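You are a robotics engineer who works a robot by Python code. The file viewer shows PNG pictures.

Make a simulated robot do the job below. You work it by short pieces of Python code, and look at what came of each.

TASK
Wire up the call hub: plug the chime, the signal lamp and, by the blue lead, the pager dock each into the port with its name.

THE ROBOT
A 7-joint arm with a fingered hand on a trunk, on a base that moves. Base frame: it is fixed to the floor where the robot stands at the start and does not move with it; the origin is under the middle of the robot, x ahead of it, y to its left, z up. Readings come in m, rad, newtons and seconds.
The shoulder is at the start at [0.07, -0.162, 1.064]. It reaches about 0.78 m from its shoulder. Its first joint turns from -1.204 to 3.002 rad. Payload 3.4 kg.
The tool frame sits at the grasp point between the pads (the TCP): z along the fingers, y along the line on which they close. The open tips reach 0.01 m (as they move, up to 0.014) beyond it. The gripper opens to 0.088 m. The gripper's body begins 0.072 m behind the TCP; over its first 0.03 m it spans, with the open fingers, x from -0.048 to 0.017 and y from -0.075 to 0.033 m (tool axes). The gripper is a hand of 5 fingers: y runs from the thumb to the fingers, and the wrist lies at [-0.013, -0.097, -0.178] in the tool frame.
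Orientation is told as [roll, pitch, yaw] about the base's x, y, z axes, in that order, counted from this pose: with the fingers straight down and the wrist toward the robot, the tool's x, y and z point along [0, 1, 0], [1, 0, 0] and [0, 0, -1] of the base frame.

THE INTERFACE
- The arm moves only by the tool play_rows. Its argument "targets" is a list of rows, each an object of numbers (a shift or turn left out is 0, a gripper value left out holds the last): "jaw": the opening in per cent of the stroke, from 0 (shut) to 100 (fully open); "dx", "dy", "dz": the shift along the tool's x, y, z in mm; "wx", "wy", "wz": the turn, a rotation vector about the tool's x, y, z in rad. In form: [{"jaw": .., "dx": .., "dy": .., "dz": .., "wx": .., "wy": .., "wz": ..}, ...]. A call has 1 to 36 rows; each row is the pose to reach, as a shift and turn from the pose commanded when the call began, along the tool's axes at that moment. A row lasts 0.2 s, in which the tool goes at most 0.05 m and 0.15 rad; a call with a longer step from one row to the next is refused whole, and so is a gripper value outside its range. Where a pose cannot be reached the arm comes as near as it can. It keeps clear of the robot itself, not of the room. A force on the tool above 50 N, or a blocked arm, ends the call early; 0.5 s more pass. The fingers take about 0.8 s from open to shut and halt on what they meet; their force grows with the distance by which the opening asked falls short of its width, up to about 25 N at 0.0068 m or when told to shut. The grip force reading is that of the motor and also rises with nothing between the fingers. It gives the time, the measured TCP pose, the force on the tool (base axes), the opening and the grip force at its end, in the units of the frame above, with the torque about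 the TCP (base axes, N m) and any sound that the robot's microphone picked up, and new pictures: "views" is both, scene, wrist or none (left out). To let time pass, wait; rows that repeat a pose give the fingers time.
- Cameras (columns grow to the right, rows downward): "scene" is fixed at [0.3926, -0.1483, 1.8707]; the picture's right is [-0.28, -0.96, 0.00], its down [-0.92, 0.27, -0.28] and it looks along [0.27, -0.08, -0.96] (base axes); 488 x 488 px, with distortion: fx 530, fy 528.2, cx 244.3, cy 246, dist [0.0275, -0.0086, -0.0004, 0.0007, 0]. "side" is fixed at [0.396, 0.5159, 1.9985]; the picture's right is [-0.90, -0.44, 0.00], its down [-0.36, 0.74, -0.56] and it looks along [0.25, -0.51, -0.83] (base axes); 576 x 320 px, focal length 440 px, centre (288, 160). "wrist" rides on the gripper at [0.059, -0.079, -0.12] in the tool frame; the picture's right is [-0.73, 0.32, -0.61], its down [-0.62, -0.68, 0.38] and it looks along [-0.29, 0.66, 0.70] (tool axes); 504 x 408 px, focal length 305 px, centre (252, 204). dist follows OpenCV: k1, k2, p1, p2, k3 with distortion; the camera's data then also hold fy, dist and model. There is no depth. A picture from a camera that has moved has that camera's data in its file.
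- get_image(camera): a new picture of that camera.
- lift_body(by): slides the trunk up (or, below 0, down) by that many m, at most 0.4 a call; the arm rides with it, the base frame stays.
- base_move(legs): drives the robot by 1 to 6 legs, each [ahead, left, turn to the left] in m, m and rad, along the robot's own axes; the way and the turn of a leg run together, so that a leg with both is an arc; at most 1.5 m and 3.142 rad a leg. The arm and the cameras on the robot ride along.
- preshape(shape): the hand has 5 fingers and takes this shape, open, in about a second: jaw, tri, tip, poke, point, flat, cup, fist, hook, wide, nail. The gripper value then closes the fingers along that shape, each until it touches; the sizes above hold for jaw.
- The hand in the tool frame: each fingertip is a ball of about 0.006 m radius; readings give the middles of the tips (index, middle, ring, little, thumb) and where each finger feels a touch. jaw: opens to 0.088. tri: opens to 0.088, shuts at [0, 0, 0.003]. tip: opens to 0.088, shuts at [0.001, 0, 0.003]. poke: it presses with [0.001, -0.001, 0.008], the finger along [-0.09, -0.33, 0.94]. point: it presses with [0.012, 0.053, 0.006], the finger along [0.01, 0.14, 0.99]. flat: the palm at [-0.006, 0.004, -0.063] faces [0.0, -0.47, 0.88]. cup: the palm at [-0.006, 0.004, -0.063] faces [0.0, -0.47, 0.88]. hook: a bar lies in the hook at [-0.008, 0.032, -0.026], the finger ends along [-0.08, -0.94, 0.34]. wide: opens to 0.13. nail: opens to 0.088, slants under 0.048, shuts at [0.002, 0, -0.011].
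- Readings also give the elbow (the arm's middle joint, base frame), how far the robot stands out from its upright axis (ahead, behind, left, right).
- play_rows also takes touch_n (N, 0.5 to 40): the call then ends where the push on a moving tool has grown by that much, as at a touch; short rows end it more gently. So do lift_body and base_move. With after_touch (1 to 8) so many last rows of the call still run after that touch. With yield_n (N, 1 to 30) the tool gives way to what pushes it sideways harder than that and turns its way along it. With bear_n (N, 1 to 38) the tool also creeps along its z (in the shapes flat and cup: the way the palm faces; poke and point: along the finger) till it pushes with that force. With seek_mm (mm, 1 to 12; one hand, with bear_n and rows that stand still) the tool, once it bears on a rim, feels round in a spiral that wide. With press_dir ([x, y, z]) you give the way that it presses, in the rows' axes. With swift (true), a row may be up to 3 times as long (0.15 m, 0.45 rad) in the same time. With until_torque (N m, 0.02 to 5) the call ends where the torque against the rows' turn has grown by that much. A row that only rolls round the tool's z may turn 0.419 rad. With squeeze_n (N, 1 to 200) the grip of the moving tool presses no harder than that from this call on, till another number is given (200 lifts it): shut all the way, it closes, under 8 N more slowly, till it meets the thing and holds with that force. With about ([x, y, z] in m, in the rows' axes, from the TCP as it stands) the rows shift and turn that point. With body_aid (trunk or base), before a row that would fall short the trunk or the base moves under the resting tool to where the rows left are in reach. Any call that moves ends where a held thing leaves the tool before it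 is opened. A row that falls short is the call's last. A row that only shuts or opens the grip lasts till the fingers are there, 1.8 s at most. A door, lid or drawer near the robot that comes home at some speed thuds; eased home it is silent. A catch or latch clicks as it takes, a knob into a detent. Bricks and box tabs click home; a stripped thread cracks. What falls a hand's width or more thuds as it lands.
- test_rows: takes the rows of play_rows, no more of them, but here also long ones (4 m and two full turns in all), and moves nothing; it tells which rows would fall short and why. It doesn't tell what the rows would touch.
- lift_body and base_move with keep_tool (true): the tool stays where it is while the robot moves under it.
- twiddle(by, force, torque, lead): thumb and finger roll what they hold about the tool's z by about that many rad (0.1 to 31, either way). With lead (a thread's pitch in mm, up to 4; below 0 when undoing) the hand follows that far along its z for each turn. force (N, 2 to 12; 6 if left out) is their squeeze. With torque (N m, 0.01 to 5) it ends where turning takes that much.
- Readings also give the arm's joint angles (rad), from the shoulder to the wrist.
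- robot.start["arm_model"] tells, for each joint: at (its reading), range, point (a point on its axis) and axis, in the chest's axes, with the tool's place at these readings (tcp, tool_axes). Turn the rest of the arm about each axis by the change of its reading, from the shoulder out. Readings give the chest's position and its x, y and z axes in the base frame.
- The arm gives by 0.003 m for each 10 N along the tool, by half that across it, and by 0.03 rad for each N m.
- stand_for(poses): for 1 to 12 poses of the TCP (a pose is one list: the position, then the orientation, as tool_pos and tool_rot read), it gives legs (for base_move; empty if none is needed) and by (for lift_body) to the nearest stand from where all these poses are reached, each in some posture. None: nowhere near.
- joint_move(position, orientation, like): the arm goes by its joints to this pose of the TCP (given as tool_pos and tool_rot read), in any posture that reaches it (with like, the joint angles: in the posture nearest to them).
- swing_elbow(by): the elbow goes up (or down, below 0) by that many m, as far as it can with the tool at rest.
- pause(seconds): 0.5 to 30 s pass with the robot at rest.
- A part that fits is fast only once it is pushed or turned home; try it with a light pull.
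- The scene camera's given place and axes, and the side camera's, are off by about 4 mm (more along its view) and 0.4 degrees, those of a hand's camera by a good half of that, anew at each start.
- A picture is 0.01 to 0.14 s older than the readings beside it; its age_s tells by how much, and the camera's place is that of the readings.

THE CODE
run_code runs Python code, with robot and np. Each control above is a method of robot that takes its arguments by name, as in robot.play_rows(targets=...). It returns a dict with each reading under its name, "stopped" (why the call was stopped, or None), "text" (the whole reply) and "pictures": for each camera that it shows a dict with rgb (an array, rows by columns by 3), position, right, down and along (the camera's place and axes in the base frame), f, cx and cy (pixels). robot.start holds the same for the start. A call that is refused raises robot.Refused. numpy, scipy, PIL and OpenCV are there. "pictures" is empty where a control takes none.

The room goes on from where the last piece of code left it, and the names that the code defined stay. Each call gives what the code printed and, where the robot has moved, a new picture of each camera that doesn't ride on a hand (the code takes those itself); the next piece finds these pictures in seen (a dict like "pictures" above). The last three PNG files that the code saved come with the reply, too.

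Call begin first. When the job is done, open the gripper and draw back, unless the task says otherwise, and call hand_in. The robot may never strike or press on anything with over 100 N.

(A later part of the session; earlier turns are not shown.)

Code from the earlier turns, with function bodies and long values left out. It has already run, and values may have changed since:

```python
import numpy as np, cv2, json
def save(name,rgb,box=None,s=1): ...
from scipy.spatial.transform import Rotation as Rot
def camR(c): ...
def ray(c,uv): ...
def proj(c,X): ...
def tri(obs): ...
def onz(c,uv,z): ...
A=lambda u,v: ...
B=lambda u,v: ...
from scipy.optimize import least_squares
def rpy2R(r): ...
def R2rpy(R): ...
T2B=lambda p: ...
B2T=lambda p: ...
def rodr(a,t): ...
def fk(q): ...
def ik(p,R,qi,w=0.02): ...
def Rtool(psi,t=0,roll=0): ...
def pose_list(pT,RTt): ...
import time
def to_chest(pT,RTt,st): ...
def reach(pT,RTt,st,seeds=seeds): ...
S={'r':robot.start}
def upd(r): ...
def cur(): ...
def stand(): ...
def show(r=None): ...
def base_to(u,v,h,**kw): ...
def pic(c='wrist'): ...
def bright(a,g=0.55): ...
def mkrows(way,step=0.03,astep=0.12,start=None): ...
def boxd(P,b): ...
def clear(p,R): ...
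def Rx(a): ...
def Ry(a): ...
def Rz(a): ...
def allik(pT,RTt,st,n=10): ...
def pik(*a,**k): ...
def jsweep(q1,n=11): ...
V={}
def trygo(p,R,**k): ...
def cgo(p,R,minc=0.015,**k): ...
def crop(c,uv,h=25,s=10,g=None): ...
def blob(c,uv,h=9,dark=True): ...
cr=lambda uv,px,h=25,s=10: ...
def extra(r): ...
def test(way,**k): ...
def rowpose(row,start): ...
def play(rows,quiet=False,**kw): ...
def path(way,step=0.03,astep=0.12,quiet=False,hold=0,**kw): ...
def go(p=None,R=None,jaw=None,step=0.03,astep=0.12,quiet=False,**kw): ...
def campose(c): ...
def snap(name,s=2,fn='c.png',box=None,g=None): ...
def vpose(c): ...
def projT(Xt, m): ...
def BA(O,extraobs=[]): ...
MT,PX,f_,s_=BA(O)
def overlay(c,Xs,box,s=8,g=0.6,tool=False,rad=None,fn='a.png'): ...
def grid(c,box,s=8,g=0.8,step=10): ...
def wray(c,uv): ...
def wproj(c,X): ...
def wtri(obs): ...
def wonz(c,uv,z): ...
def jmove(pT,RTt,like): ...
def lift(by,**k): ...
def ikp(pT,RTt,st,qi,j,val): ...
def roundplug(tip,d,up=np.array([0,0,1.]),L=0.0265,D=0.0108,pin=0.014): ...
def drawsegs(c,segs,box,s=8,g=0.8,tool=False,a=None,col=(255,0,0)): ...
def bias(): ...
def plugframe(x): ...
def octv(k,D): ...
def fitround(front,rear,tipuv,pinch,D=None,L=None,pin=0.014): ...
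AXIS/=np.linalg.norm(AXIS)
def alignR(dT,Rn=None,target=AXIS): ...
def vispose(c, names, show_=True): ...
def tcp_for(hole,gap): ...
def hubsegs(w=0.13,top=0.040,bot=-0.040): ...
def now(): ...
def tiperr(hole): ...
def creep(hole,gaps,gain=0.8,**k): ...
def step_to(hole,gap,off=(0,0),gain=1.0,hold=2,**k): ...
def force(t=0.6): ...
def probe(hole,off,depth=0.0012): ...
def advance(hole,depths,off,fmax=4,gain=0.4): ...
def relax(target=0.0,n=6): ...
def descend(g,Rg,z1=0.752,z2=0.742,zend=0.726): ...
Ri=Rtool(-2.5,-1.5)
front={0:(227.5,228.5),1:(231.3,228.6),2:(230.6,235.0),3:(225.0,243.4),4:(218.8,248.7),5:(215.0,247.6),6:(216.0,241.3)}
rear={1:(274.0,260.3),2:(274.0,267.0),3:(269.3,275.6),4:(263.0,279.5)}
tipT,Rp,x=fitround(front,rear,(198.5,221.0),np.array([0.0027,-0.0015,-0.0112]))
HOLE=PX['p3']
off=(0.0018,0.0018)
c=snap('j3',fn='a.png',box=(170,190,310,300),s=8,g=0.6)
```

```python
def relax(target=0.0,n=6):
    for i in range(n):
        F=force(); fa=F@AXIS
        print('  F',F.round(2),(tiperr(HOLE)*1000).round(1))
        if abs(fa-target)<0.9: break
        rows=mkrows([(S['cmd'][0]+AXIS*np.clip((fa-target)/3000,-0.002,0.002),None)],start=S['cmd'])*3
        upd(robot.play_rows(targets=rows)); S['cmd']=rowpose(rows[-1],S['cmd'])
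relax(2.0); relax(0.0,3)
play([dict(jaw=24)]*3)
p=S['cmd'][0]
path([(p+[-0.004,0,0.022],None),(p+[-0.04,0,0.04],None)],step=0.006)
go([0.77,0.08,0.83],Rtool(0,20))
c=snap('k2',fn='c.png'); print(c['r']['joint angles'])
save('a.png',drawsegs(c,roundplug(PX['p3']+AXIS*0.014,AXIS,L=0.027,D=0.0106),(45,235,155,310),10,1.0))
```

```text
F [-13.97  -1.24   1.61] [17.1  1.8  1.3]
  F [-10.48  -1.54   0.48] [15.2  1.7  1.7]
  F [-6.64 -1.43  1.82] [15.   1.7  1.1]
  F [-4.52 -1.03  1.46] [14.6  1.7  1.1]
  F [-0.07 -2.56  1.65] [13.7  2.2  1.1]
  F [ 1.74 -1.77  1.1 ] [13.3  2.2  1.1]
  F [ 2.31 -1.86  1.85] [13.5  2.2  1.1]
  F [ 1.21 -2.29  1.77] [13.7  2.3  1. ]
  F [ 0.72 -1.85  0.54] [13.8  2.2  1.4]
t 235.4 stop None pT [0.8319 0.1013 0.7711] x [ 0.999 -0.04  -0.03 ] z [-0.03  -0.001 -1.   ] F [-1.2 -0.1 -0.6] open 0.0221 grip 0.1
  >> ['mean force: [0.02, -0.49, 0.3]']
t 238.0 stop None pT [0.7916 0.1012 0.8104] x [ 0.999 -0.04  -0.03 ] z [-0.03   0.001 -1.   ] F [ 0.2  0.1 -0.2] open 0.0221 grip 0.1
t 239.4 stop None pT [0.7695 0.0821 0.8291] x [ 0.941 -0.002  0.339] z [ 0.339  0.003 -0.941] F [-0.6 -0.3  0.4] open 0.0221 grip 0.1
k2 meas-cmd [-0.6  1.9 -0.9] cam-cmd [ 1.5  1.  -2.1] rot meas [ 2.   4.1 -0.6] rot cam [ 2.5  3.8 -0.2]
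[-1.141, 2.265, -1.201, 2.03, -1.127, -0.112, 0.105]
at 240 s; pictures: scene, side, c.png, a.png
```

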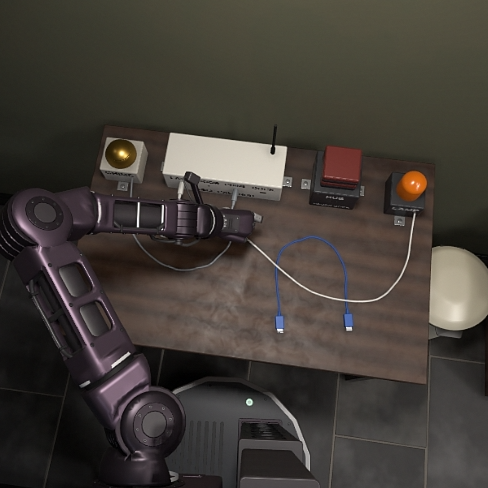

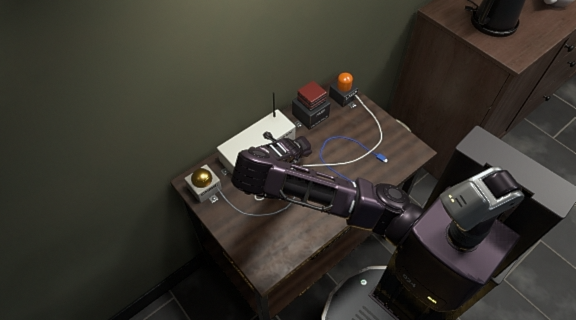

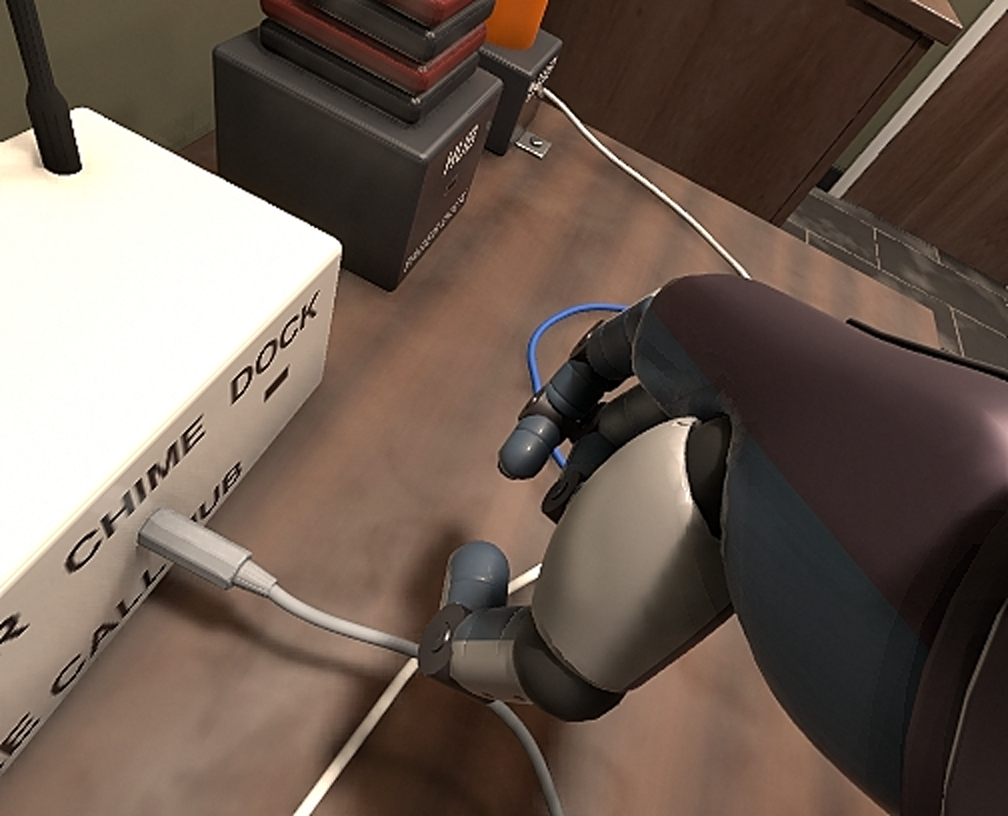

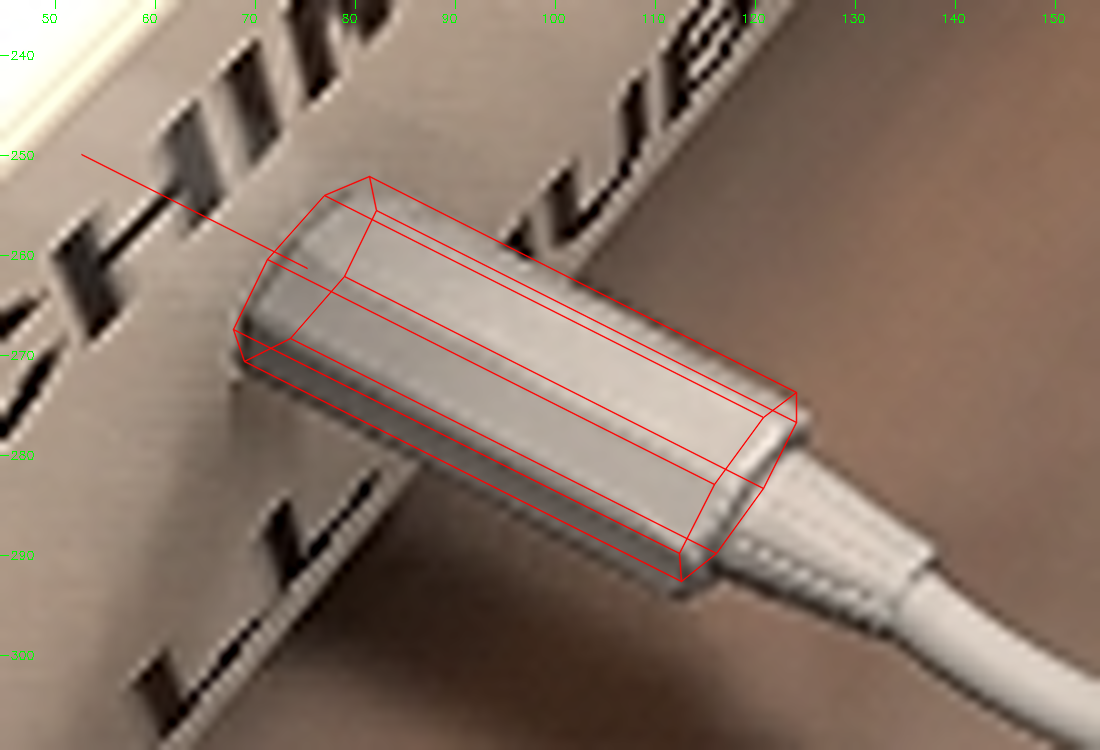

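```python
def track(way,st,qi,n=5):
    q=qi; out=[]
    for (pa,sa),(pb,sb) in zip(way[:-1],way[1:]):
        for s in np.linspace(0,1,n+1)[1:]:
            p=np.array(pa)*(1-s)+np.array(pb)*s; ps=sa*(1-s)+sb*s
            q2,e,m=ik(*to_chest(p,Rtool(ps),st),q,w=0.05); out.append((round(ps),round(m,2) if e<0.03 else -1,round(np.abs(q2-q).max(),1))); q=q2
    return out,q
t0=time.time()
way=[([0.59,-0.025,0.74],180),([0.58,0.2,0.76],90),([0.70,0.06,0.78],0)]
for st in [(0.21,0.07,50,1.15),(0.21,0.07,50,1.05),(0.21,0.07,70,1.15)]:
    print(st)
    for m,q,el in allik(way[0][0],Rtool(180),st,n=6)[:2]:
        o,qe=track(way,st,q,4); print('  ',round(m,2),q.round(2),el.round(2),[tuple(float(x) for x in a) for a in o],qe.round(2))
print(time.time()-t0)
```

```text
(0.21, 0.07, 50, 1.15)
   0.49 [-0.08  1.74 -1.37  2.02  1.26  0.41 -0.38] [ 0.62 -0.17  1.17] [(158.0, 0.28, 1.0), (135.0, 0.04, 0.6), (112.0, -1.0, 1.3), (90.0, 0.0, 0.6), (68.0, -1.0, 0.2), (45.0, -1.0, 0.2), (22.0, -1.0, 0.5), (0.0, 0.0, 0.3)] [ 0.79 -0.4   1.29  1.85  1.69  1.41 -1.99]
   0.36 [ 2.52  1.35  2.21  2.02  1.38  0.54 -0.45] [ 0.64 -0.15  1.18] [(158.0, 0.28, 0.8), (135.0, 0.02, 0.6), (112.0, -1.0, 0.5), (90.0, -1.0, 0.2), (68.0, -1.0, 0.4), (45.0, -1.0, 0.4), (22.0, -1.0, 0.4), (0.0, -1.0, 0.4)] [2.6  1.98 2.57 2.17 2.86 1.41 0.3 ]
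(0.21, 0.07, 50, 1.05)
   0.25 [ 0.07  2.08 -1.46  2.26  1.03  0.41 -0.11] [ 0.59 -0.17  1.18] [(158.0, 0.02, 1.1), (135.0, -1.0, 0.5), (112.0, -1.0, 0.7), (90.0, -1.0, 0.3), (68.0, -1.0, 0.4), (45.0, -1.0, 0.4), (22.0, -1.0, 2.0), (0.0, -1.0, 0.3)] [-0.83  2.57 -0.14  2.01  1.98 -0.95  3.  ]
   0.25 [ 1.17  2.2  -2.02  2.26  2.12 -0.41 -1.32] [ 0.48 -0.27  1.1 ] [(158.0, 0.02, 1.3), (135.0, -1.0, 0.5), (112.0, -1.0, 0.7), (90.0, -1.0, 0.3), (68.0, -1.0, 0.4), (45.0, -1.0, 0.4), (22.0, -1.0, 2.0), (0.0, -1.0, 0.3)] [-0.83  2.57 -0.14  2.01  1.98 -0.95  3.  ]
(0.21, 0.07, 70, 1.15)
   0.32 [ 2.37  1.47  1.85  1.91 -1.65 -1.08  2.69] [ 0.68 -0.02  1.15] [(158.0, 0.32, 0.4), (135.0, 0.15, 0.5), (112.0, 0.0, 0.5), (90.0, -1.0, 0.5), (68.0, -1.0, 0.3), (45.0, -1.0, 0.3), (22.0, -1.0, 0.4), (0.0, -1.0, 0.4)] [ 2.97  1.43  2.39  1.85  1.49 -1.28  3.  ]
   0.06 [-1.09  0.15  1.    1.91 -1.54  1.16  1.71] [ 0.36 -0.19  1.  ] [(158.0, 0.2, 0.5), (135.0, 0.15, 0.5), (112.0, -1.0, 0.4), (90.0, -1.0, 0.3), (68.0, -1.0, 0.4), (45.0, -1.0, 1.4), (22.0, 0.0, 0.3), (0.0, 0.43, 1.1)] [ 1.25  0.03  2.04  1.96 -1.6  -0.83  0.91]
7.667179822921753
at 240 s; pictures: none, as the robot has not moved
```

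```python
t0=time.time()
way=[([0.59,-0.025,0.74],180),([0.58,0.2,0.76],90),([0.68,0.06,0.78],0)]
for st in [(0.21,0.07,95,1.3),(0.21,0.07,70,1.3),(0.21,0.07,70,1.36),(0.21,0.07,50,1.3)]:
    print(st)
    for m,q,el in allik(way[0][0],Rtool(180),st,n=8)[:3]:
        o,qe=track(way,st,q,4); print('  ',round(m,2),q.round(2),el.round(2),[float(a[1]) for a in o],max(a[2] for a in o),qe.round(2))
print(time.time()-t0)
```

```text
(0.21, 0.07, 95, 1.3)
   0.27 [-0.88  0.01  1.1   1.    1.83 -1.11 -2.11] [ 0.41 -0.07  1.09] [0.21, 0.2, 0.22, 0.35, 0.21, 0.23, 0.4, 0.31] 1.7 [ 0.49  0.24  2.25  1.5  -1.14 -1.07  1.2 ]
   0.27 [-0.87  0.84 -1.11  1.    1.37  1.14 -0.07] [0.59 0.01 1.15] [0.28, 0.26, 0.19, 0.11, 0.13, 0.12, 0.38, 0.29] 1.3 [ 0.5   0.26  2.27  1.5   1.98  1.05 -1.95]
   0.25 [ 2.29  2.29  1.97  1.    1.41  1.16 -0.07] [0.59 0.01 1.14] [0.3, 0.27, 0.16, -1.0, -1.0, -1.0, -1.0, -1.0] 1.4 [ 2.97  1.75  1.69  1.4   1.77 -0.59  3.  ]
(0.21, 0.07, 70, 1.3)
   0.57 [-0.42  1.2  -1.39  1.33  1.34  0.85 -0.27] [ 0.63 -0.06  1.17] [0.58, 0.48, 0.15, 0.25, 0.21, 0.08, 0.16, 0.36] 1.2 [ 0.83 -0.04  2.07  1.54  1.69  0.86 -1.84]
   0.41 [ 2.56  1.96  2.    1.33  1.23  0.78 -0.24] [ 0.62 -0.08  1.18] [0.39, 0.32, 0.11, -1.0, -1.0, -1.0, -1.0, -1.0] 0.6 [2.58 2.36 2.57 1.65 2.86 1.41 0.43]
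   0.33 [-0.82  0.22  0.76  1.33  1.63 -0.99 -1.83] [ 0.4  -0.14  1.08] [0.39, 0.35, 0.43, 0.31, 0.19, 0.1, 0.19, 0.35] 1.3 [ 0.8  -0.05  2.04  1.54 -1.42 -0.89  1.3 ]
(0.21, 0.07, 70, 1.36)
   0.61 [-0.41  0.96 -1.25  0.95  1.07  0.8  -0.03] [ 0.58 -0.07  1.17] [0.7, 0.6, 0.25, 0.32, 0.3, 0.17, 0.19, 0.39] 1.2 [ 0.64 -0.01  1.98  1.24  1.7   0.89 -1.59]
   0.45 [-0.64  0.28  0.7   0.95  1.71 -0.97 -2.09] [ 0.43 -0.1   1.11] [0.49, 0.42, 0.54, 0.43, 0.31, 0.22, 0.18, 0.38] 1.7 [ 0.61 -0.03  1.92  1.24 -1.39 -0.93  1.56]
(0.21, 0.07, 50, 1.3)
   1.01 [-0.14  1.25 -1.26  1.45  0.86  0.39 -0.08] [ 0.59 -0.17  1.18] [0.85, 0.28, 0.06, 0.3, 0.21, 0.1, 0.0, 0.15] 1.3 [ 1.06 -0.25  2.16  1.43  1.19  0.65 -1.54]
   0.61 [-0.54  1.13 -0.64  1.45  0.08  0.29  0.51] [ 0.55 -0.2   1.16] [0.68, 0.71, 0.52, 0.3, 0.19, 0.12, 0.01, 0.1] 1.4 [ 0.97 -0.3   2.01  1.43 -1.8  -0.76  1.55]
   0.19 [2.77 1.94 2.22 1.45 0.55 0.32 0.15] [ 0.57 -0.18  1.17] [0.16, 0.08, 0.0, -1.0, -1.0, -1.0, -1.0, -1.0] 1.5 [ 2.97  2.56  2.57  1.46  2.86  1.41 -0.12]
14.727236270904541
at 240 s; pictures: none, as the robot has not moved
```

```python
t0=time.time()
qA=np.array([-0.3,1.7,-1.3,1.6,-1.1,0.5,-0.3])
def rep(name,way,st,qi=qA):
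    q,e,m=ik(*to_chest(way[0][0],Rtool(way[0][1]),st),qi,w=0.05)
    o,qe=track(way,st,q,5); print('  ',name,round(m,2) if e<0.03 else -1,q.round(1),[float(a[1]) for a in o],max(a[2] for a in o),qe.round(1))
for st in [(0.21,0.07,95,1.15),(0.21,0.07,95,1.25),(0.21,0.07,95,1.32),(0.21,-0.1,95,1.25)]:
    print(st)
    rep('b1a',[([0.59,-0.03,0.74],0),([0.58,0.2,0.75],-90)],st)
    rep('b1b',[([0.75,0.04,0.78],0),([0.58,0.2,0.74],90)],st)
    rep('b2a',[([0.61,-0.17,0.74],0),([0.62,-0.2,0.75],90)],st)
    rep('b2b',[([0.75,-0.115,0.78],0),([0.62,-0.2,0.74],-90)],st)
print(time.time()-t0)
```

```text
(0.21, 0.07, 95, 1.15)
   b1a 0.2 [-0.3  1.6 -1.7  2.1 -2.7  0.5  1.2] [0.42, 0.49, 0.56, 0.62, 0.65] 0.8 [-0.1  1.8 -1.4  1.9  0.   0.6  0.1]
   b1b 0.72 [-0.2  1.8 -1.6  1.7 -1.1  0.4 -0.4] [0.56, 0.38, 0.22, 0.04, -1.0] 0.8 [ 0.1  1.6 -1.5  2.4 -2.9  1.4 -0.1]
   b2a 0.58 [-0.6  1.4 -1.9  1.8 -0.5 -0.4 -1. ] [0.56, 0.42, 0.19, 0.02, -1.0] 0.4 [-1.2  1.  -1.4  1.5 -0.8 -1.4 -2.3]
   b2b 0.62 [-0.5  1.6 -1.8  1.5 -2.2 -0.2  0.7] [0.38, 0.43, 0.5, 0.26, 0.08] 0.5 [-0.9  1.  -1.8  0.9 -2.2 -1.3  2.1]
(0.21, 0.07, 95, 1.25)
   b1a 0.48 [-0.4  1.3 -1.5  1.8 -2.4  0.5  0.9] [0.77, 0.83, 0.89, 0.83, 0.83] 0.6 [-0.1  1.5 -1.3  1.5 -0.1  0.6  0.2]
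   b1b 0.9 [-0.2  1.5 -1.5  1.4 -1.2  0.5 -0.3] [0.8, 0.48, 0.22, 0.03, -1.0] 0.9 [ 0.9  1.  -2.6  2.  -2.9  1.4  0.4]
   b2a 0.17 [-1.   1.1 -1.1  1.5 -2.7  0.3  1. ] [-1.0, -1.0, -1.0, -1.0, -1.0] 2.0 [-1.2 -0.1  0.8  1.1 -2.9 -0.2 -2.2]
   b2b 0.63 [-0.5  1.3 -1.7  1.2 -0.   0.2 -1.4] [0.61, 0.55, 0.46, 0.21, -1.0] 0.4 [-0.9  0.7 -1.2  0.2  0.4  1.3 -0.7]
(0.21, 0.07, 95, 1.32)
   b1a 0.7 [-0.3  1.1 -1.5  1.5 -2.2  0.5  0.7] [0.92, 0.87, 0.79, 0.73, 0.73] 0.6 [-0.1  1.2 -1.3  1.2 -0.2  0.7  0.3]
   b1b 0.81 [-0.2  1.3 -1.4  1.1 -1.2  0.6 -0.4] [0.78, 0.52, 0.25, 0.06, 0.0] 0.7 [ 0.6  0.9 -2.4  1.7 -2.9  1.2  0.4]
   b2a 0.48 [-0.7  0.9 -1.3  1.1 -2.2  0.2  0.6] [0.04, -1.0, 0.12, 0.14, 0.22] 2.7 [-0.9  0.5 -1.   0.6 -1.1 -0.9 -2.3]
   b2b 0.64 [-0.5  1.1 -1.6  0.8 -0.4  0.4 -1.1] [0.56, -1.0, -1.0, -1.0, -1.0] 0.3 [-0.8  0.6 -1.2  0.2  0.3  1.1 -0.6]
(0.21, -0.1, 95, 1.25)
   b1a 0.51 [ 0.1  1.4 -1.4  1.8 -1.9  0.9  0.6] [0.5, 0.47, 0.46, 0.47, 0.53] 0.4 [ 0.4  1.3 -1.3  1.2 -0.7  0.9  0.9]
   b1b 0.34 [ 0.3  1.4 -1.5  1.2 -1.4  1.1 -0.2] [0.31, 0.26, 0.2, 0.16, 0.13] 0.3 [ 0.9  1.1 -2.1  1.8 -2.6  1.3 -0.2]
   b2a 0.68 [-0.3  1.4 -1.5  1.8 -2.2  0.5  0.8] [0.31, 0.03, -1.0, -1.0, -1.0] 1.0 [ 0.2  0.8 -2.6  1.7 -2.9  1.4  0.9]
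   b2b 0.85 [-0.2  1.5 -1.5  1.4 -1.3  0.6 -0.3] [0.82, 0.78, 0.7, 0.59, 0.47] 0.4 [-0.5  1.2 -1.6  1.1  0.6  0.9 -0.7]
15.301810026168823
at 240 s; pictures: none, as the robot has not moved
```

```python
lift(0.14); print(stand())
pj=np.array([0.60,-0.02,0.88])
q1,e,m=ik(*to_chest(pj,Rtool(0),stand()),np.array([-0.4,1.3,-1.5,1.8,-2.2,0.5,0.7]),w=0.05); print(q1,e,m)
jsweep(q1,6)
if e<0.03:
    jmove(pj,Rtool(0),q1)
    play([dict(jaw=34)]*2)
    if cgo([0.575,-0.02,0.79],Rtool(0)):
        c=snap('b0',fn='c.png'); print(c['r']['joint angles'])
```

```text
t 242.2 stop None pT [0.7715 0.08   0.9671] x [ 0.941 -0.001  0.337] z [ 0.337  0.003 -0.941] F [ 0.3 -0.3  0.5] open 0.0221 grip 0.0
[]
(np.float64(0.21323227803485753), np.float64(0.07252479303014392), np.float64(95.20513283232674), np.float64(1.2479))
[-0.0452  1.7746 -1.9384  2.2424 -2.6151  0.4994  1.1098] 0.004295177559096399 0.2472884155708721
0.0 [0.77 0.08 0.97] [0.6  0.35 1.31] [('ant', 0.146), ('stack', 0.165)]
0.2 [0.74 0.03 0.98] [0.63 0.31 1.33] [('stack', 0.171), ('ant', 0.179)]
0.4 [ 0.7  -0.01  0.97] [0.64 0.26 1.34] [('stack', 0.193), ('hub', 0.194)]
0.6 [ 0.67 -0.03  0.95] [0.66 0.23 1.33] [('table', 0.196), ('hub', 0.207)]
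0.8 [ 0.63 -0.04  0.92] [0.67 0.2  1.31] [('table', 0.17), ('hub', 0.225)]
1.0 [ 0.6  -0.02  0.88] [0.67 0.18 1.29] [('table', 0.141), ('hub', 0.246)]
t 244.4 stop None pT [ 0.599  -0.0198  0.8798] x [ 1.     0.002 -0.003] z [-0.003  0.002 -1.   ] F [ 0.4 -0.1  0.2] open 0.0221 grip 0.1
[-0.084, 1.775, -1.913, 2.248, -2.651, 0.494, 1.147] []
t 245.2 stop None pT [ 0.5995 -0.0199  0.8801] x [ 1.     0.002 -0.001] z [-0.001  0.002 -1.   ] F [-0.  -0.2 -0.3] open 0.0298 grip 0.0
  >> ['mean force: [-0.01, -0.18, 0.07]']
t 246.4 stop None pT [ 0.5739 -0.0203  0.7895] x [ 1.     0.002 -0.001] z [-0.001  0.002 -1.   ] F [ 0.3 -0.1 -0.4] open 0.0298 grip 0.0
b0 meas-cmd [-1.1 -0.2 -0.1] cam-cmd [-1.  -0.7  0.6] rot meas [2.  1.  2.4] rot cam [ 0.   4.4 -0.5]
[-0.051, 1.463, -1.881, 2.042, -2.606, 0.574, 1.232]
at 247 s; pictures: scene, side, c.png
```

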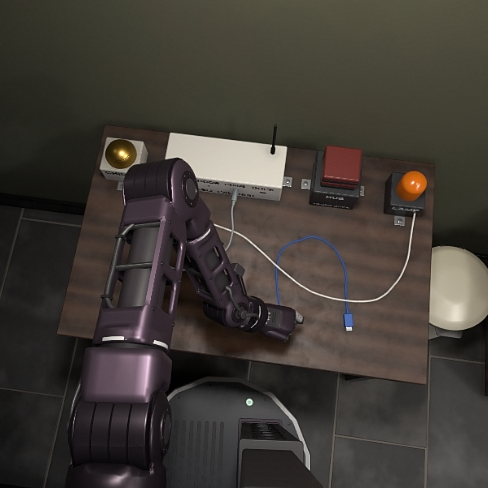

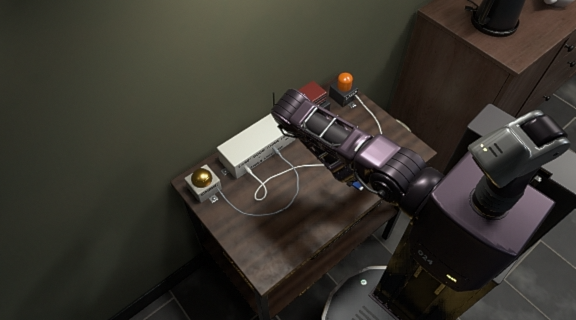

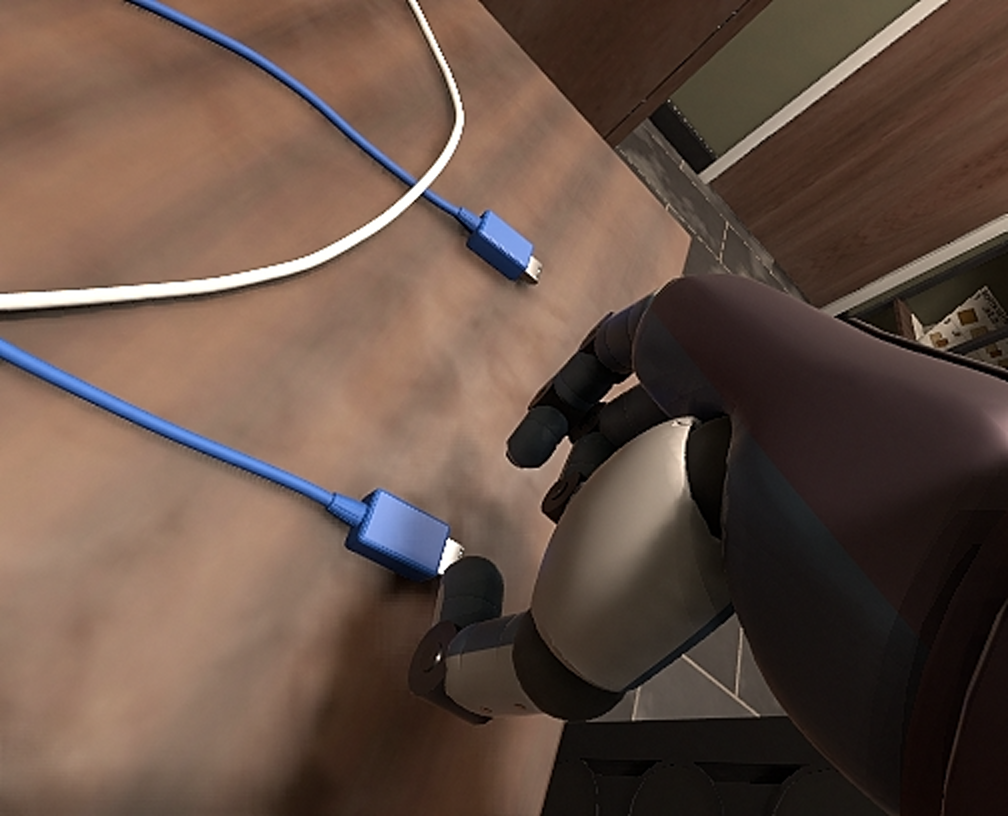

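```python
if cgo([0.545,-0.03,0.775],Rtool(0)):
    c=snap('b1',fn=None); print(c['r']['joint angles'])
save('a.png',grid(V['b0'],(155,230,245,300),12,0.7))
save('b.png',grid(V['b1'],(100,180,220,270),10,0.7))
```

```text
t 247.7 stop None pT [ 0.5439 -0.0289  0.774 ] x [ 1.     0.002 -0.001] z [-0.001  0.004 -1.   ] F [-0.7  1.2  0.5] open 0.0298 grip 0.1
b1 meas-cmd [-1.   0.8 -0.9] cam-cmd [-0.  -0.2 -0.2] rot meas [2.  1.  2.4] rot cam [1.1 5.5 0.5]
[-0.03, 1.356, -1.93, 2.039, -2.704, 0.641, 1.377]
at 248 s; pictures: scene, side, a.png, b.png
```

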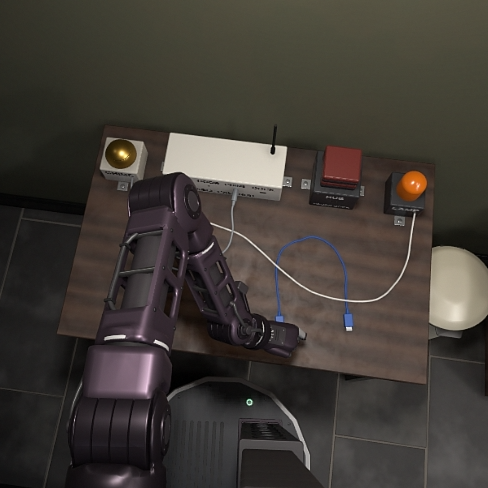

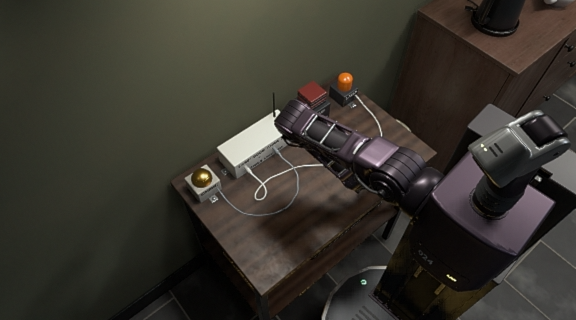

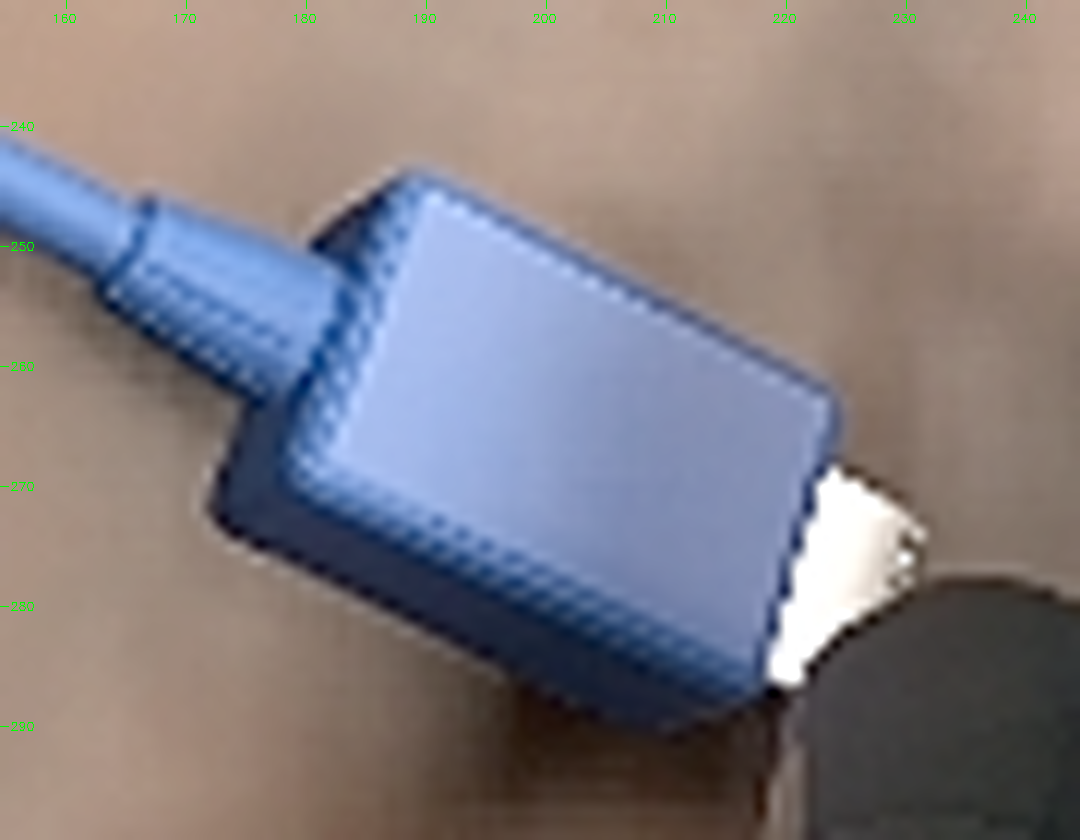

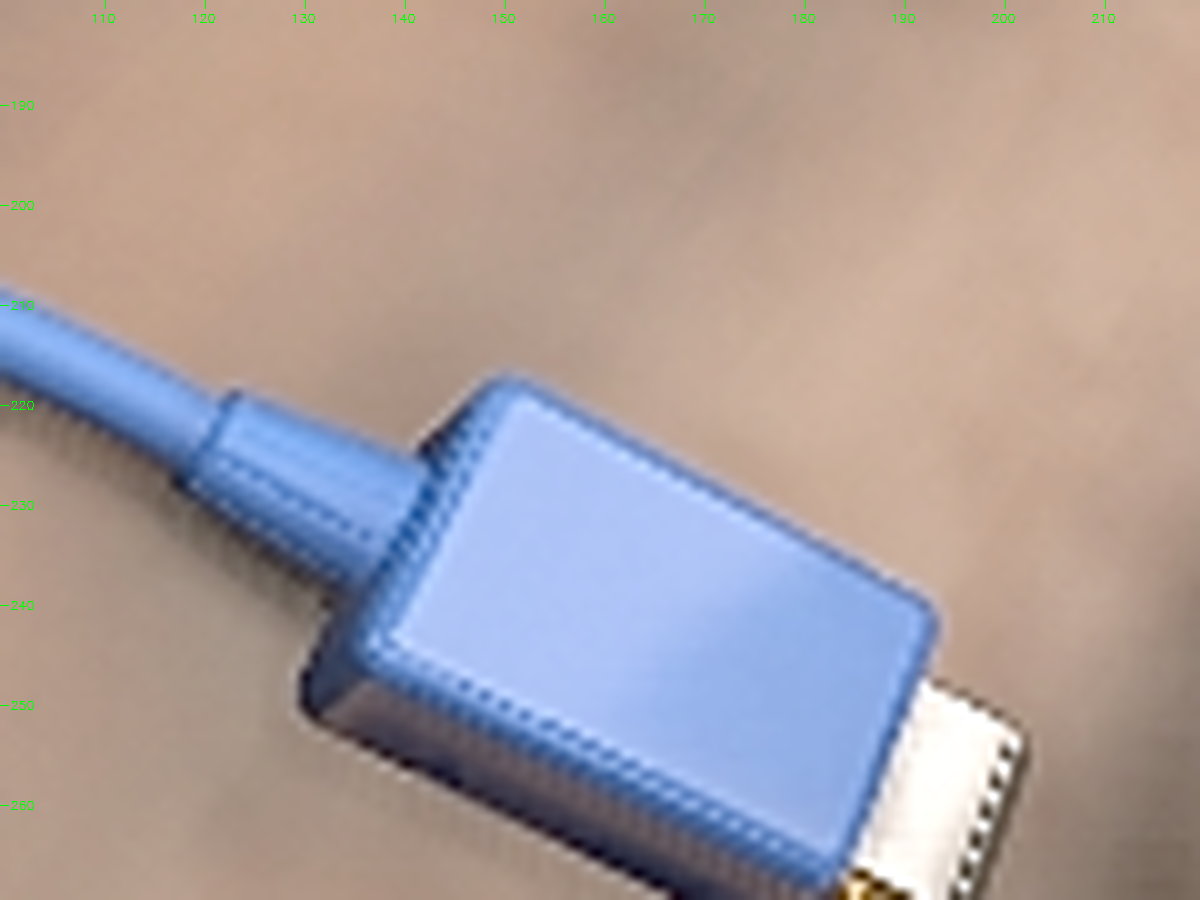

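```python
def usbpts(L,W,H,SL,SW=0.012,SH=0.0045):
    P={}
    for a,xx in (('F',0),('R',-L)):
        for b,yy in (('L',W/2),('R',-W/2)):
            for c_,zz in (('T',H/2),('B',-H/2)): P[a+b+c_]=np.array([xx,yy,zz])
    for a,xx in (('S',SL),('s',0)):
        for b,yy in (('L',SW/2),('R',-SW/2)):
            for c_,zz in (('T',SH/2),('B',-SH/2)): P[a+b+c_]=np.array([xx,yy,zz])
    return P
def usbsegs(o,Rp,dims):
    P={k:o+Rp@v for k,v in usbpts(*dims).items()}; segs=[]
    for f,r in (('F','R'),('S','s')):
        ring=['LT','RT','RB','LB']
        for i in range(4):
            segs+=[(P[f+ring[i]],P[r+ring[i]]),(P[f+ring[i]],P[f+ring[(i+1)%4]]),(P[r+ring[i]],P[r+ring[(i+1)%4]])]
    return segs
obsb=[('b0',{'RLT':(189.3,243.6),'RRT':(179.3,268.8),'FLT':(225,262.5),'FRT':(217.3,286.3),'RRB':(171.3,272.5),'FRB':(209,291),'SLT':(232,274)}),
      ('b1',{'RLT':(150.3,216),'RRT':(135.7,244.8),'FLT':(194.3,240.5),'FRT':(183,268),'RRB':(128.5,250),'SLT':(202.5,253)})]
def f(x):
    o=x[:3];Rp=Rot.from_euler('z',x[3]).as_matrix(); P=usbpts(*x[4:8])
    return np.concatenate([(wproj(V[v],o+Rp@P[k])-uv)/0.7 for v,d_ in obsb for k,uv in d_.items()]+[[(x[2]-x[6]/2-0.7405)/0.0005]])
s=least_squares(f,[0.565,-0.027,0.745,np.pi,0.026,0.017,0.009,0.009],x_scale=1e-3); print(s.x,2*s.cost,np.degrees(s.x[3]))
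UD=s.x[4:8]; o=s.x[:3]; Rb=Rot.from_euler('z',s.x[3]).as_matrix()
save('a.png',drawsegs(V['b1'],usbsegs(o,Rb,UD),(110,200,220,285),10,0.7))
psi=np.degrees(s.x[3])-180; Rg=Rtool(psi); g=o-Rb[:,0]*UD[0]*0.55-Rg@np.array([0.002,0,0]); print(g,psi)
print(test([([g[0],g[1],0.735],Rg),([0.575,0.05,0.75],Rtool(-40)),([0.57,0.2,0.75],Rtool(-85)),([0.59,0.24,0.75],Rtool(-135))]))
```

```text
[ 0.5637 -0.0291  0.745   3.2954  0.0266  0.0168  0.0101  0.0087] 31.76304199095864 188.8134563568438
[ 0.5761 -0.0272  0.745 ] 8.813456356843801
every row is in reach
fingertips at the last pose, as now bent (base frame): [[0.628, 0.002, 0.761], [0.644, -0.018, 0.79], [0.658, -0.015, 0.797], [0.667, -0.013, 0.802], [0.642, -0.038, 0.762]]
at 248 s; pictures: scene, side, a.png
```

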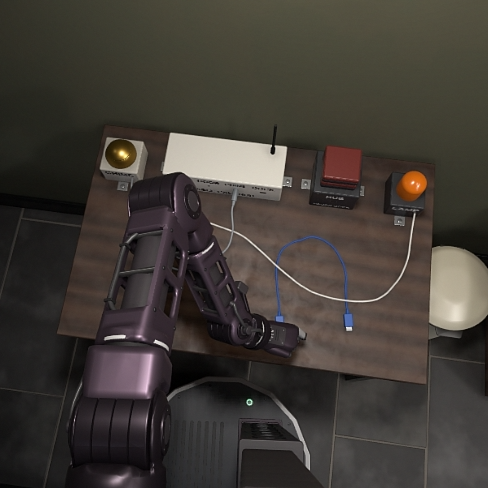

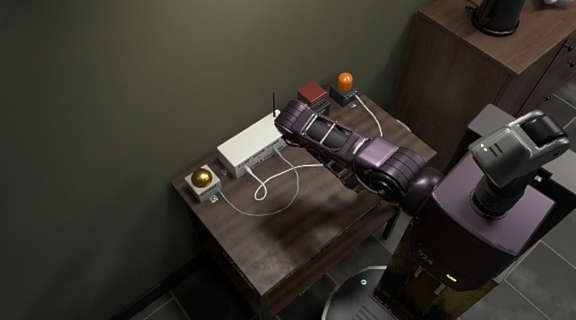

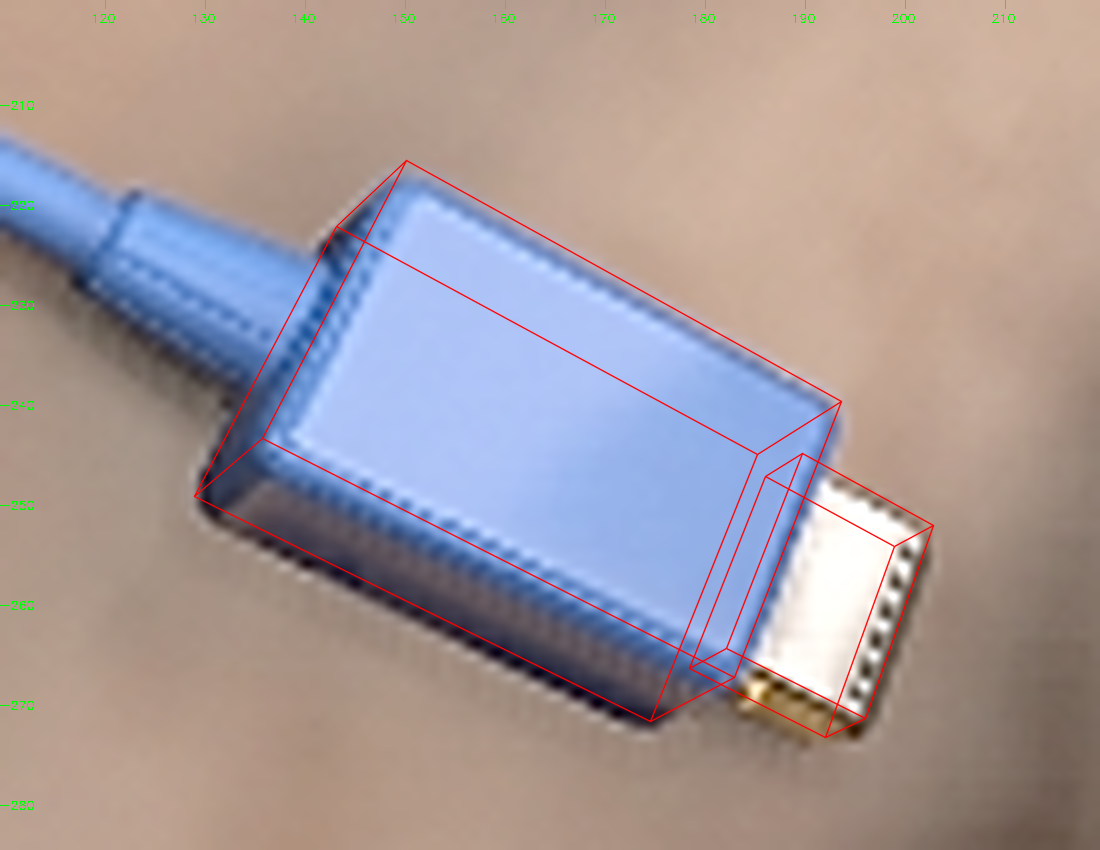

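```python
go([g[0],g[1],0.775],Rg)
r=descend(g,Rg)
def pinch(name):
    c=snap(name+'a',fn=None); a=grid(c,(170,175,310,305),4,0.6); e=vpose(c)[0]-g; print(extra(c['r']),e,c['r']['joint angles'])
    if abs(e)[:2].max()<0.003 and vpose(c)[0][2]<0.738:
        r=play([dict()]*5,bear_n=3)
        r=play([dict(jaw=0)]*5,bear_n=3,squeeze_n=5); print(r['fingertips'])
        go(S['cmd'][0]+[0,0,0.012],step=0.006)
        play([dict(jaw=0)]*2,squeeze_n=7)
        c=snap(name+'b',fn=None); print(extra(c['r']),c['r']['fingertips'])
        a=np.hstack([a,grid(c,(170,175,310,305),4,0.6)])
    save('b.png',a)
pinch('b2')
```

```text
t 249.0 stop None pT [ 0.5772 -0.0279  0.7742] x [0.989 0.15  0.001] z [ 0.     0.004 -1.   ] F [ 0.6  0.9 -0.3] open 0.0298 grip 0.0
t 249.9 stop None pT [ 0.5765 -0.0274  0.7525] x [0.989 0.148 0.003] z [ 0.002  0.004 -1.   ] F [-0.3 -0.1  0.2] open 0.0298 grip 0.0
[ 0.0004 -0.0006  0.0008]
t 251.0 stop None pT [ 0.5777 -0.0253  0.742 ] x [0.989 0.148 0.001] z [ 0.     0.004 -1.   ] F [-0.7  0.4  0.4] open 0.0298 grip 0.1
[0.0018 0.0004 0.0001] [ 0.0014  0.001  -0.0029]
t 252.8 stop stopped in row 6: the force on the tool changed by as much as was asked; the commanded pose now lies on the row's line, as far along as the tool got pT [ 0.5756 -0.0273  0.7372] x [0.989 0.148 0.003] z [ 0.002  0.004 -1.   ] F [ 0.1 -0.4  1.1] open 0.0297 grip 0.1
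  >> ['touch: [[0.0037, 0.0171, -0.0036], -, -, -, -]', "stopped in row 6: the force on the tool changed by as much as was asked; the commanded pose now lies on the row's line, as far along as the tool got"]
b2a meas-cmd [-0.1  0.2  0.2] cam-cmd [ 0.2 -1.  -0.1] rot meas [-2.  -0.3 -0. ] rot cam [-3.3  0.3  2.4]
['mean force: [0.05, 0.36, 1.65]', 'touch: [[0.0037, 0.0181, -0.0044], -, -, -, -]'] [-0.0004 -0.0006 -0.0078] [-0.021, 1.272, -1.929, 1.852, -2.651, 0.632, 1.216]
t 254.4 stop None pT [ 0.5757 -0.0272  0.7369] x [0.989 0.148 0.003] z [ 0.003  0.002 -1.   ] F [0.3 0.6 2.4] open 0.0296 grip 0.1
  >> ['mean force: [-0.35, 0.23, 3.03]', 'touch: [[0.0046, 0.0169, -0.0039], -, -, -, -]']
t 257.0 stop None pT [ 0.5751 -0.0261  0.7355] x [0.989 0.148 0.003] z [ 0.002  0.004 -1.   ] F [0.  0.2 2.4] open 0.0143 grip 4.9
  >> ['mean force: [0.23, 0.14, 3.1]', 'touch: [[0.0012, 0.0083, -0.0078], -, -, -, [0.0021, -0.01, -0.0108]]']
[[0.0019, 0.0123, -0.0109], [-0.007, -0.0021, -0.0478], [-0.0212, -0.0039, -0.0527], [-0.0316, -0.0058, -0.058], [0.0019, -0.015, -0.0115]]
t 257.9 stop None pT [ 0.5769 -0.0281  0.7437] x [0.989 0.148 0.003] z [ 0.002  0.004 -1.   ] F [-0.5  0.1  0.1] open 0.0139 grip 5.0
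  >> ['touch: [[0.001, 0.0058, -0.0088], -, -, -, [0.0018, -0.0108, -0.0108]]']
t 258.5 stop None pT [ 0.5769 -0.0277  0.7438] x [0.989 0.148 0.003] z [ 0.002  0.004 -1.   ] F [-0.1  0.2  0.3] open 0.0138 grip 6.6
  >> ['mean force: [-0.1, 0.16, 0.06]', 'touch: [[0.001, 0.0073, -0.0084], -, -, -, [0.0014, -0.0111, -0.0104]]']
b2b meas-cmd [ 1.7 -1.6 -3.7] cam-cmd [ 1.4 -2.2 -2.4] rot meas [-0.3  2.   0. ] rot cam [-1.6  1.7  1.2]
['mean force: [-0.12, 0.19, -0.33]', 'touch: [[0.0006, 0.0063, -0.0079], -, -, -, [0.0009, -0.011, -0.0099]]'] [[0.0016, 0.0114, -0.0102], [-0.007, -0.0021, -0.0478], [-0.0211, -0.0048, -0.0553], [-0.0306, -0.0047, -0.0587], [0.0012, -0.0148, -0.0113]]
at 259 s; pictures: scene, side, b.png
```

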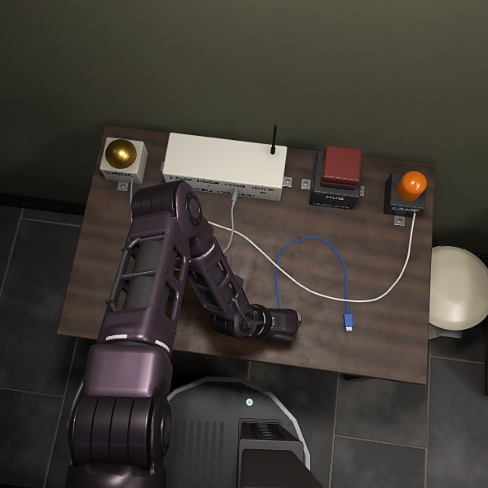

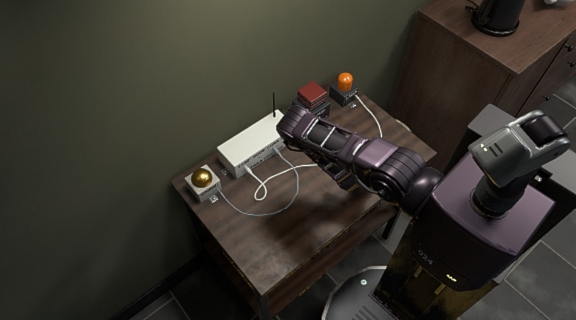

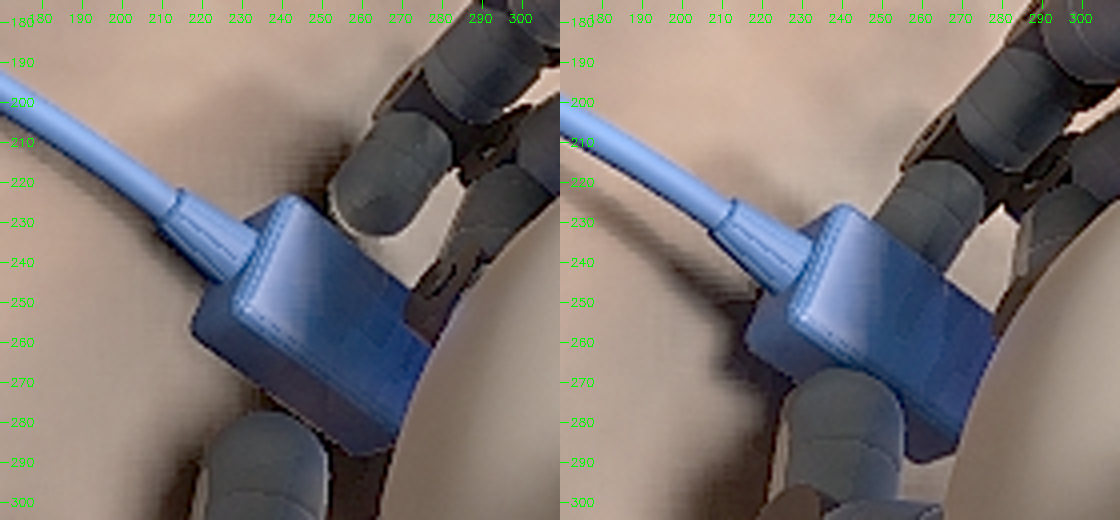

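```python
path([([0.555,0.01,0.75],Rtool(-30)),([0.55,0.09,0.75],Rtool(-60))],step=0.012,astep=0.1)
c=snap('b3',fn='c.png'); print(c['r']['joint angles'])
```

```text
t 262.3 stop None pT [0.5505 0.0883 0.7479] x [ 0.502 -0.865 -0.002] z [-0.005 -0.001 -1.   ] F [ 0.  -0.1  0.1] open 0.0129 grip 6.4
  >> ['touch: [[0.0009, 0.0074, -0.0083], -, -, -, [0.0014, -0.0108, -0.01]]']
b3 meas-cmd [ 0.5 -0.7 -2.1] cam-cmd [ 0.2 -3.  -0.2] rot meas [-0.8  5.3  4.6] rot cam [-1.5  7.2  3.9]
[-0.051, 1.456, -1.628, 1.731, -0.492, 0.354, 0.056]
at 263 s; pictures: scene, side, c.png
```

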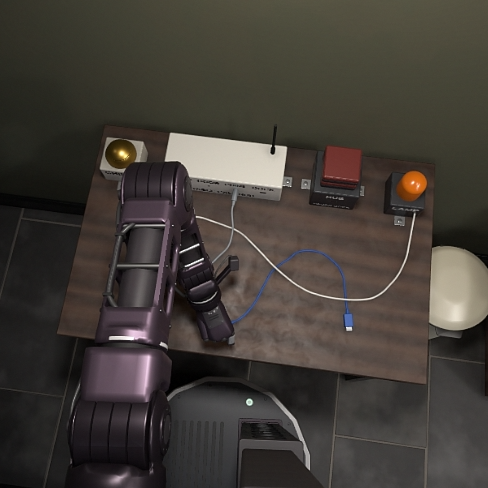

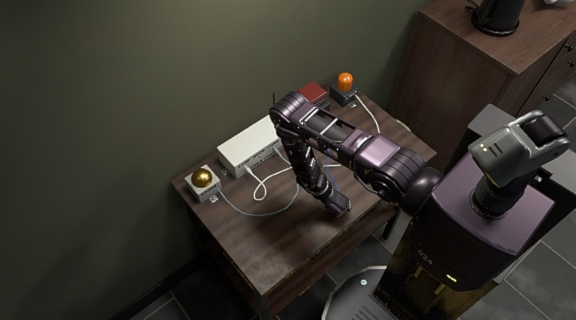

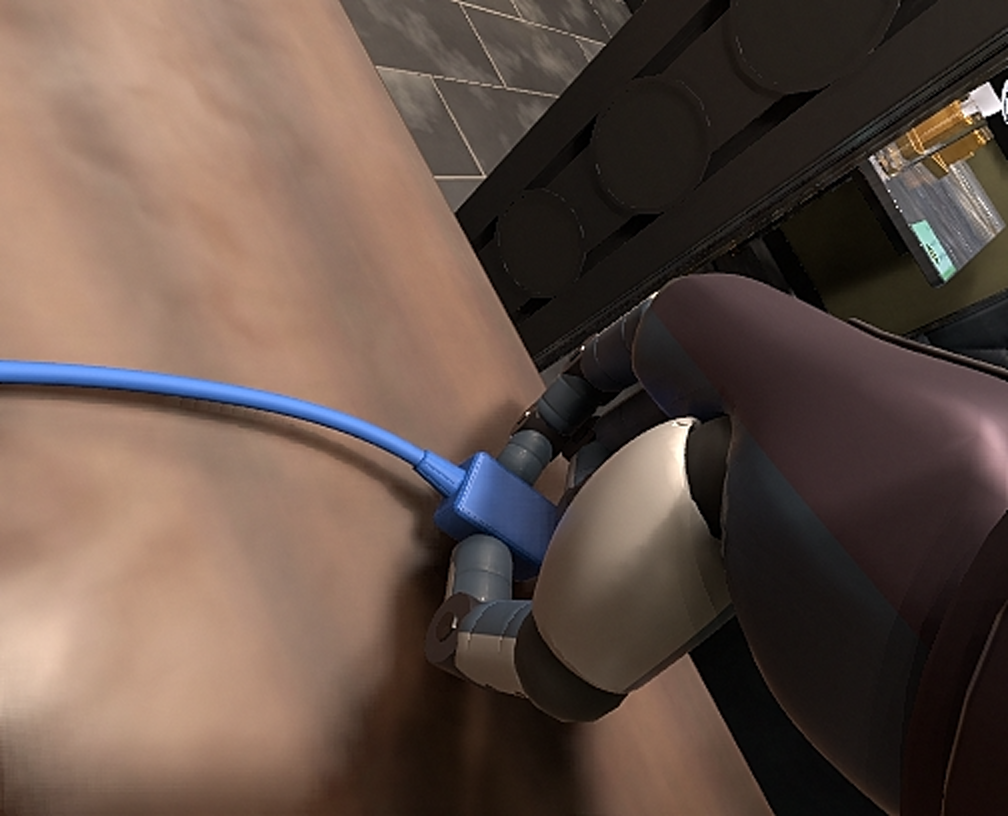

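```python
way=[([0.545,0.18,0.75],Rtool(-80)),([0.55,0.27,0.75],Rtool(-90))]
tx=test(way); print(tx.split('\n')[0])
if 'would fall' not in tx:
    path(way,step=0.012,astep=0.1)
    c=snap('b4',fn='c.png'); print(c['r']['joint angles'])
```

```text
every row is in reach
t 266.5 stop None pT [0.5481 0.2687 0.7465] x [ 0.007 -1.     0.005] z [ 0.    -0.005 -1.   ] F [-0.2 -1.   0. ] open 0.0129 grip 7.1
  >> ['touch: [[0.0006, 0.0064, -0.0075], -, -, -, [0.0004, -0.0111, -0.0101]]']
b4 meas-cmd [-0.5 -1.3 -1.5] cam-cmd [-1.2 -2.3 -1.4] rot meas [-5.  -0.   7.1] rot cam [-3.9 -0.5  5.5]
[0.216, 1.426, -1.473, 1.581, -0.424, 0.539, 0.62]
at 267 s; pictures: scene, side, c.png
```

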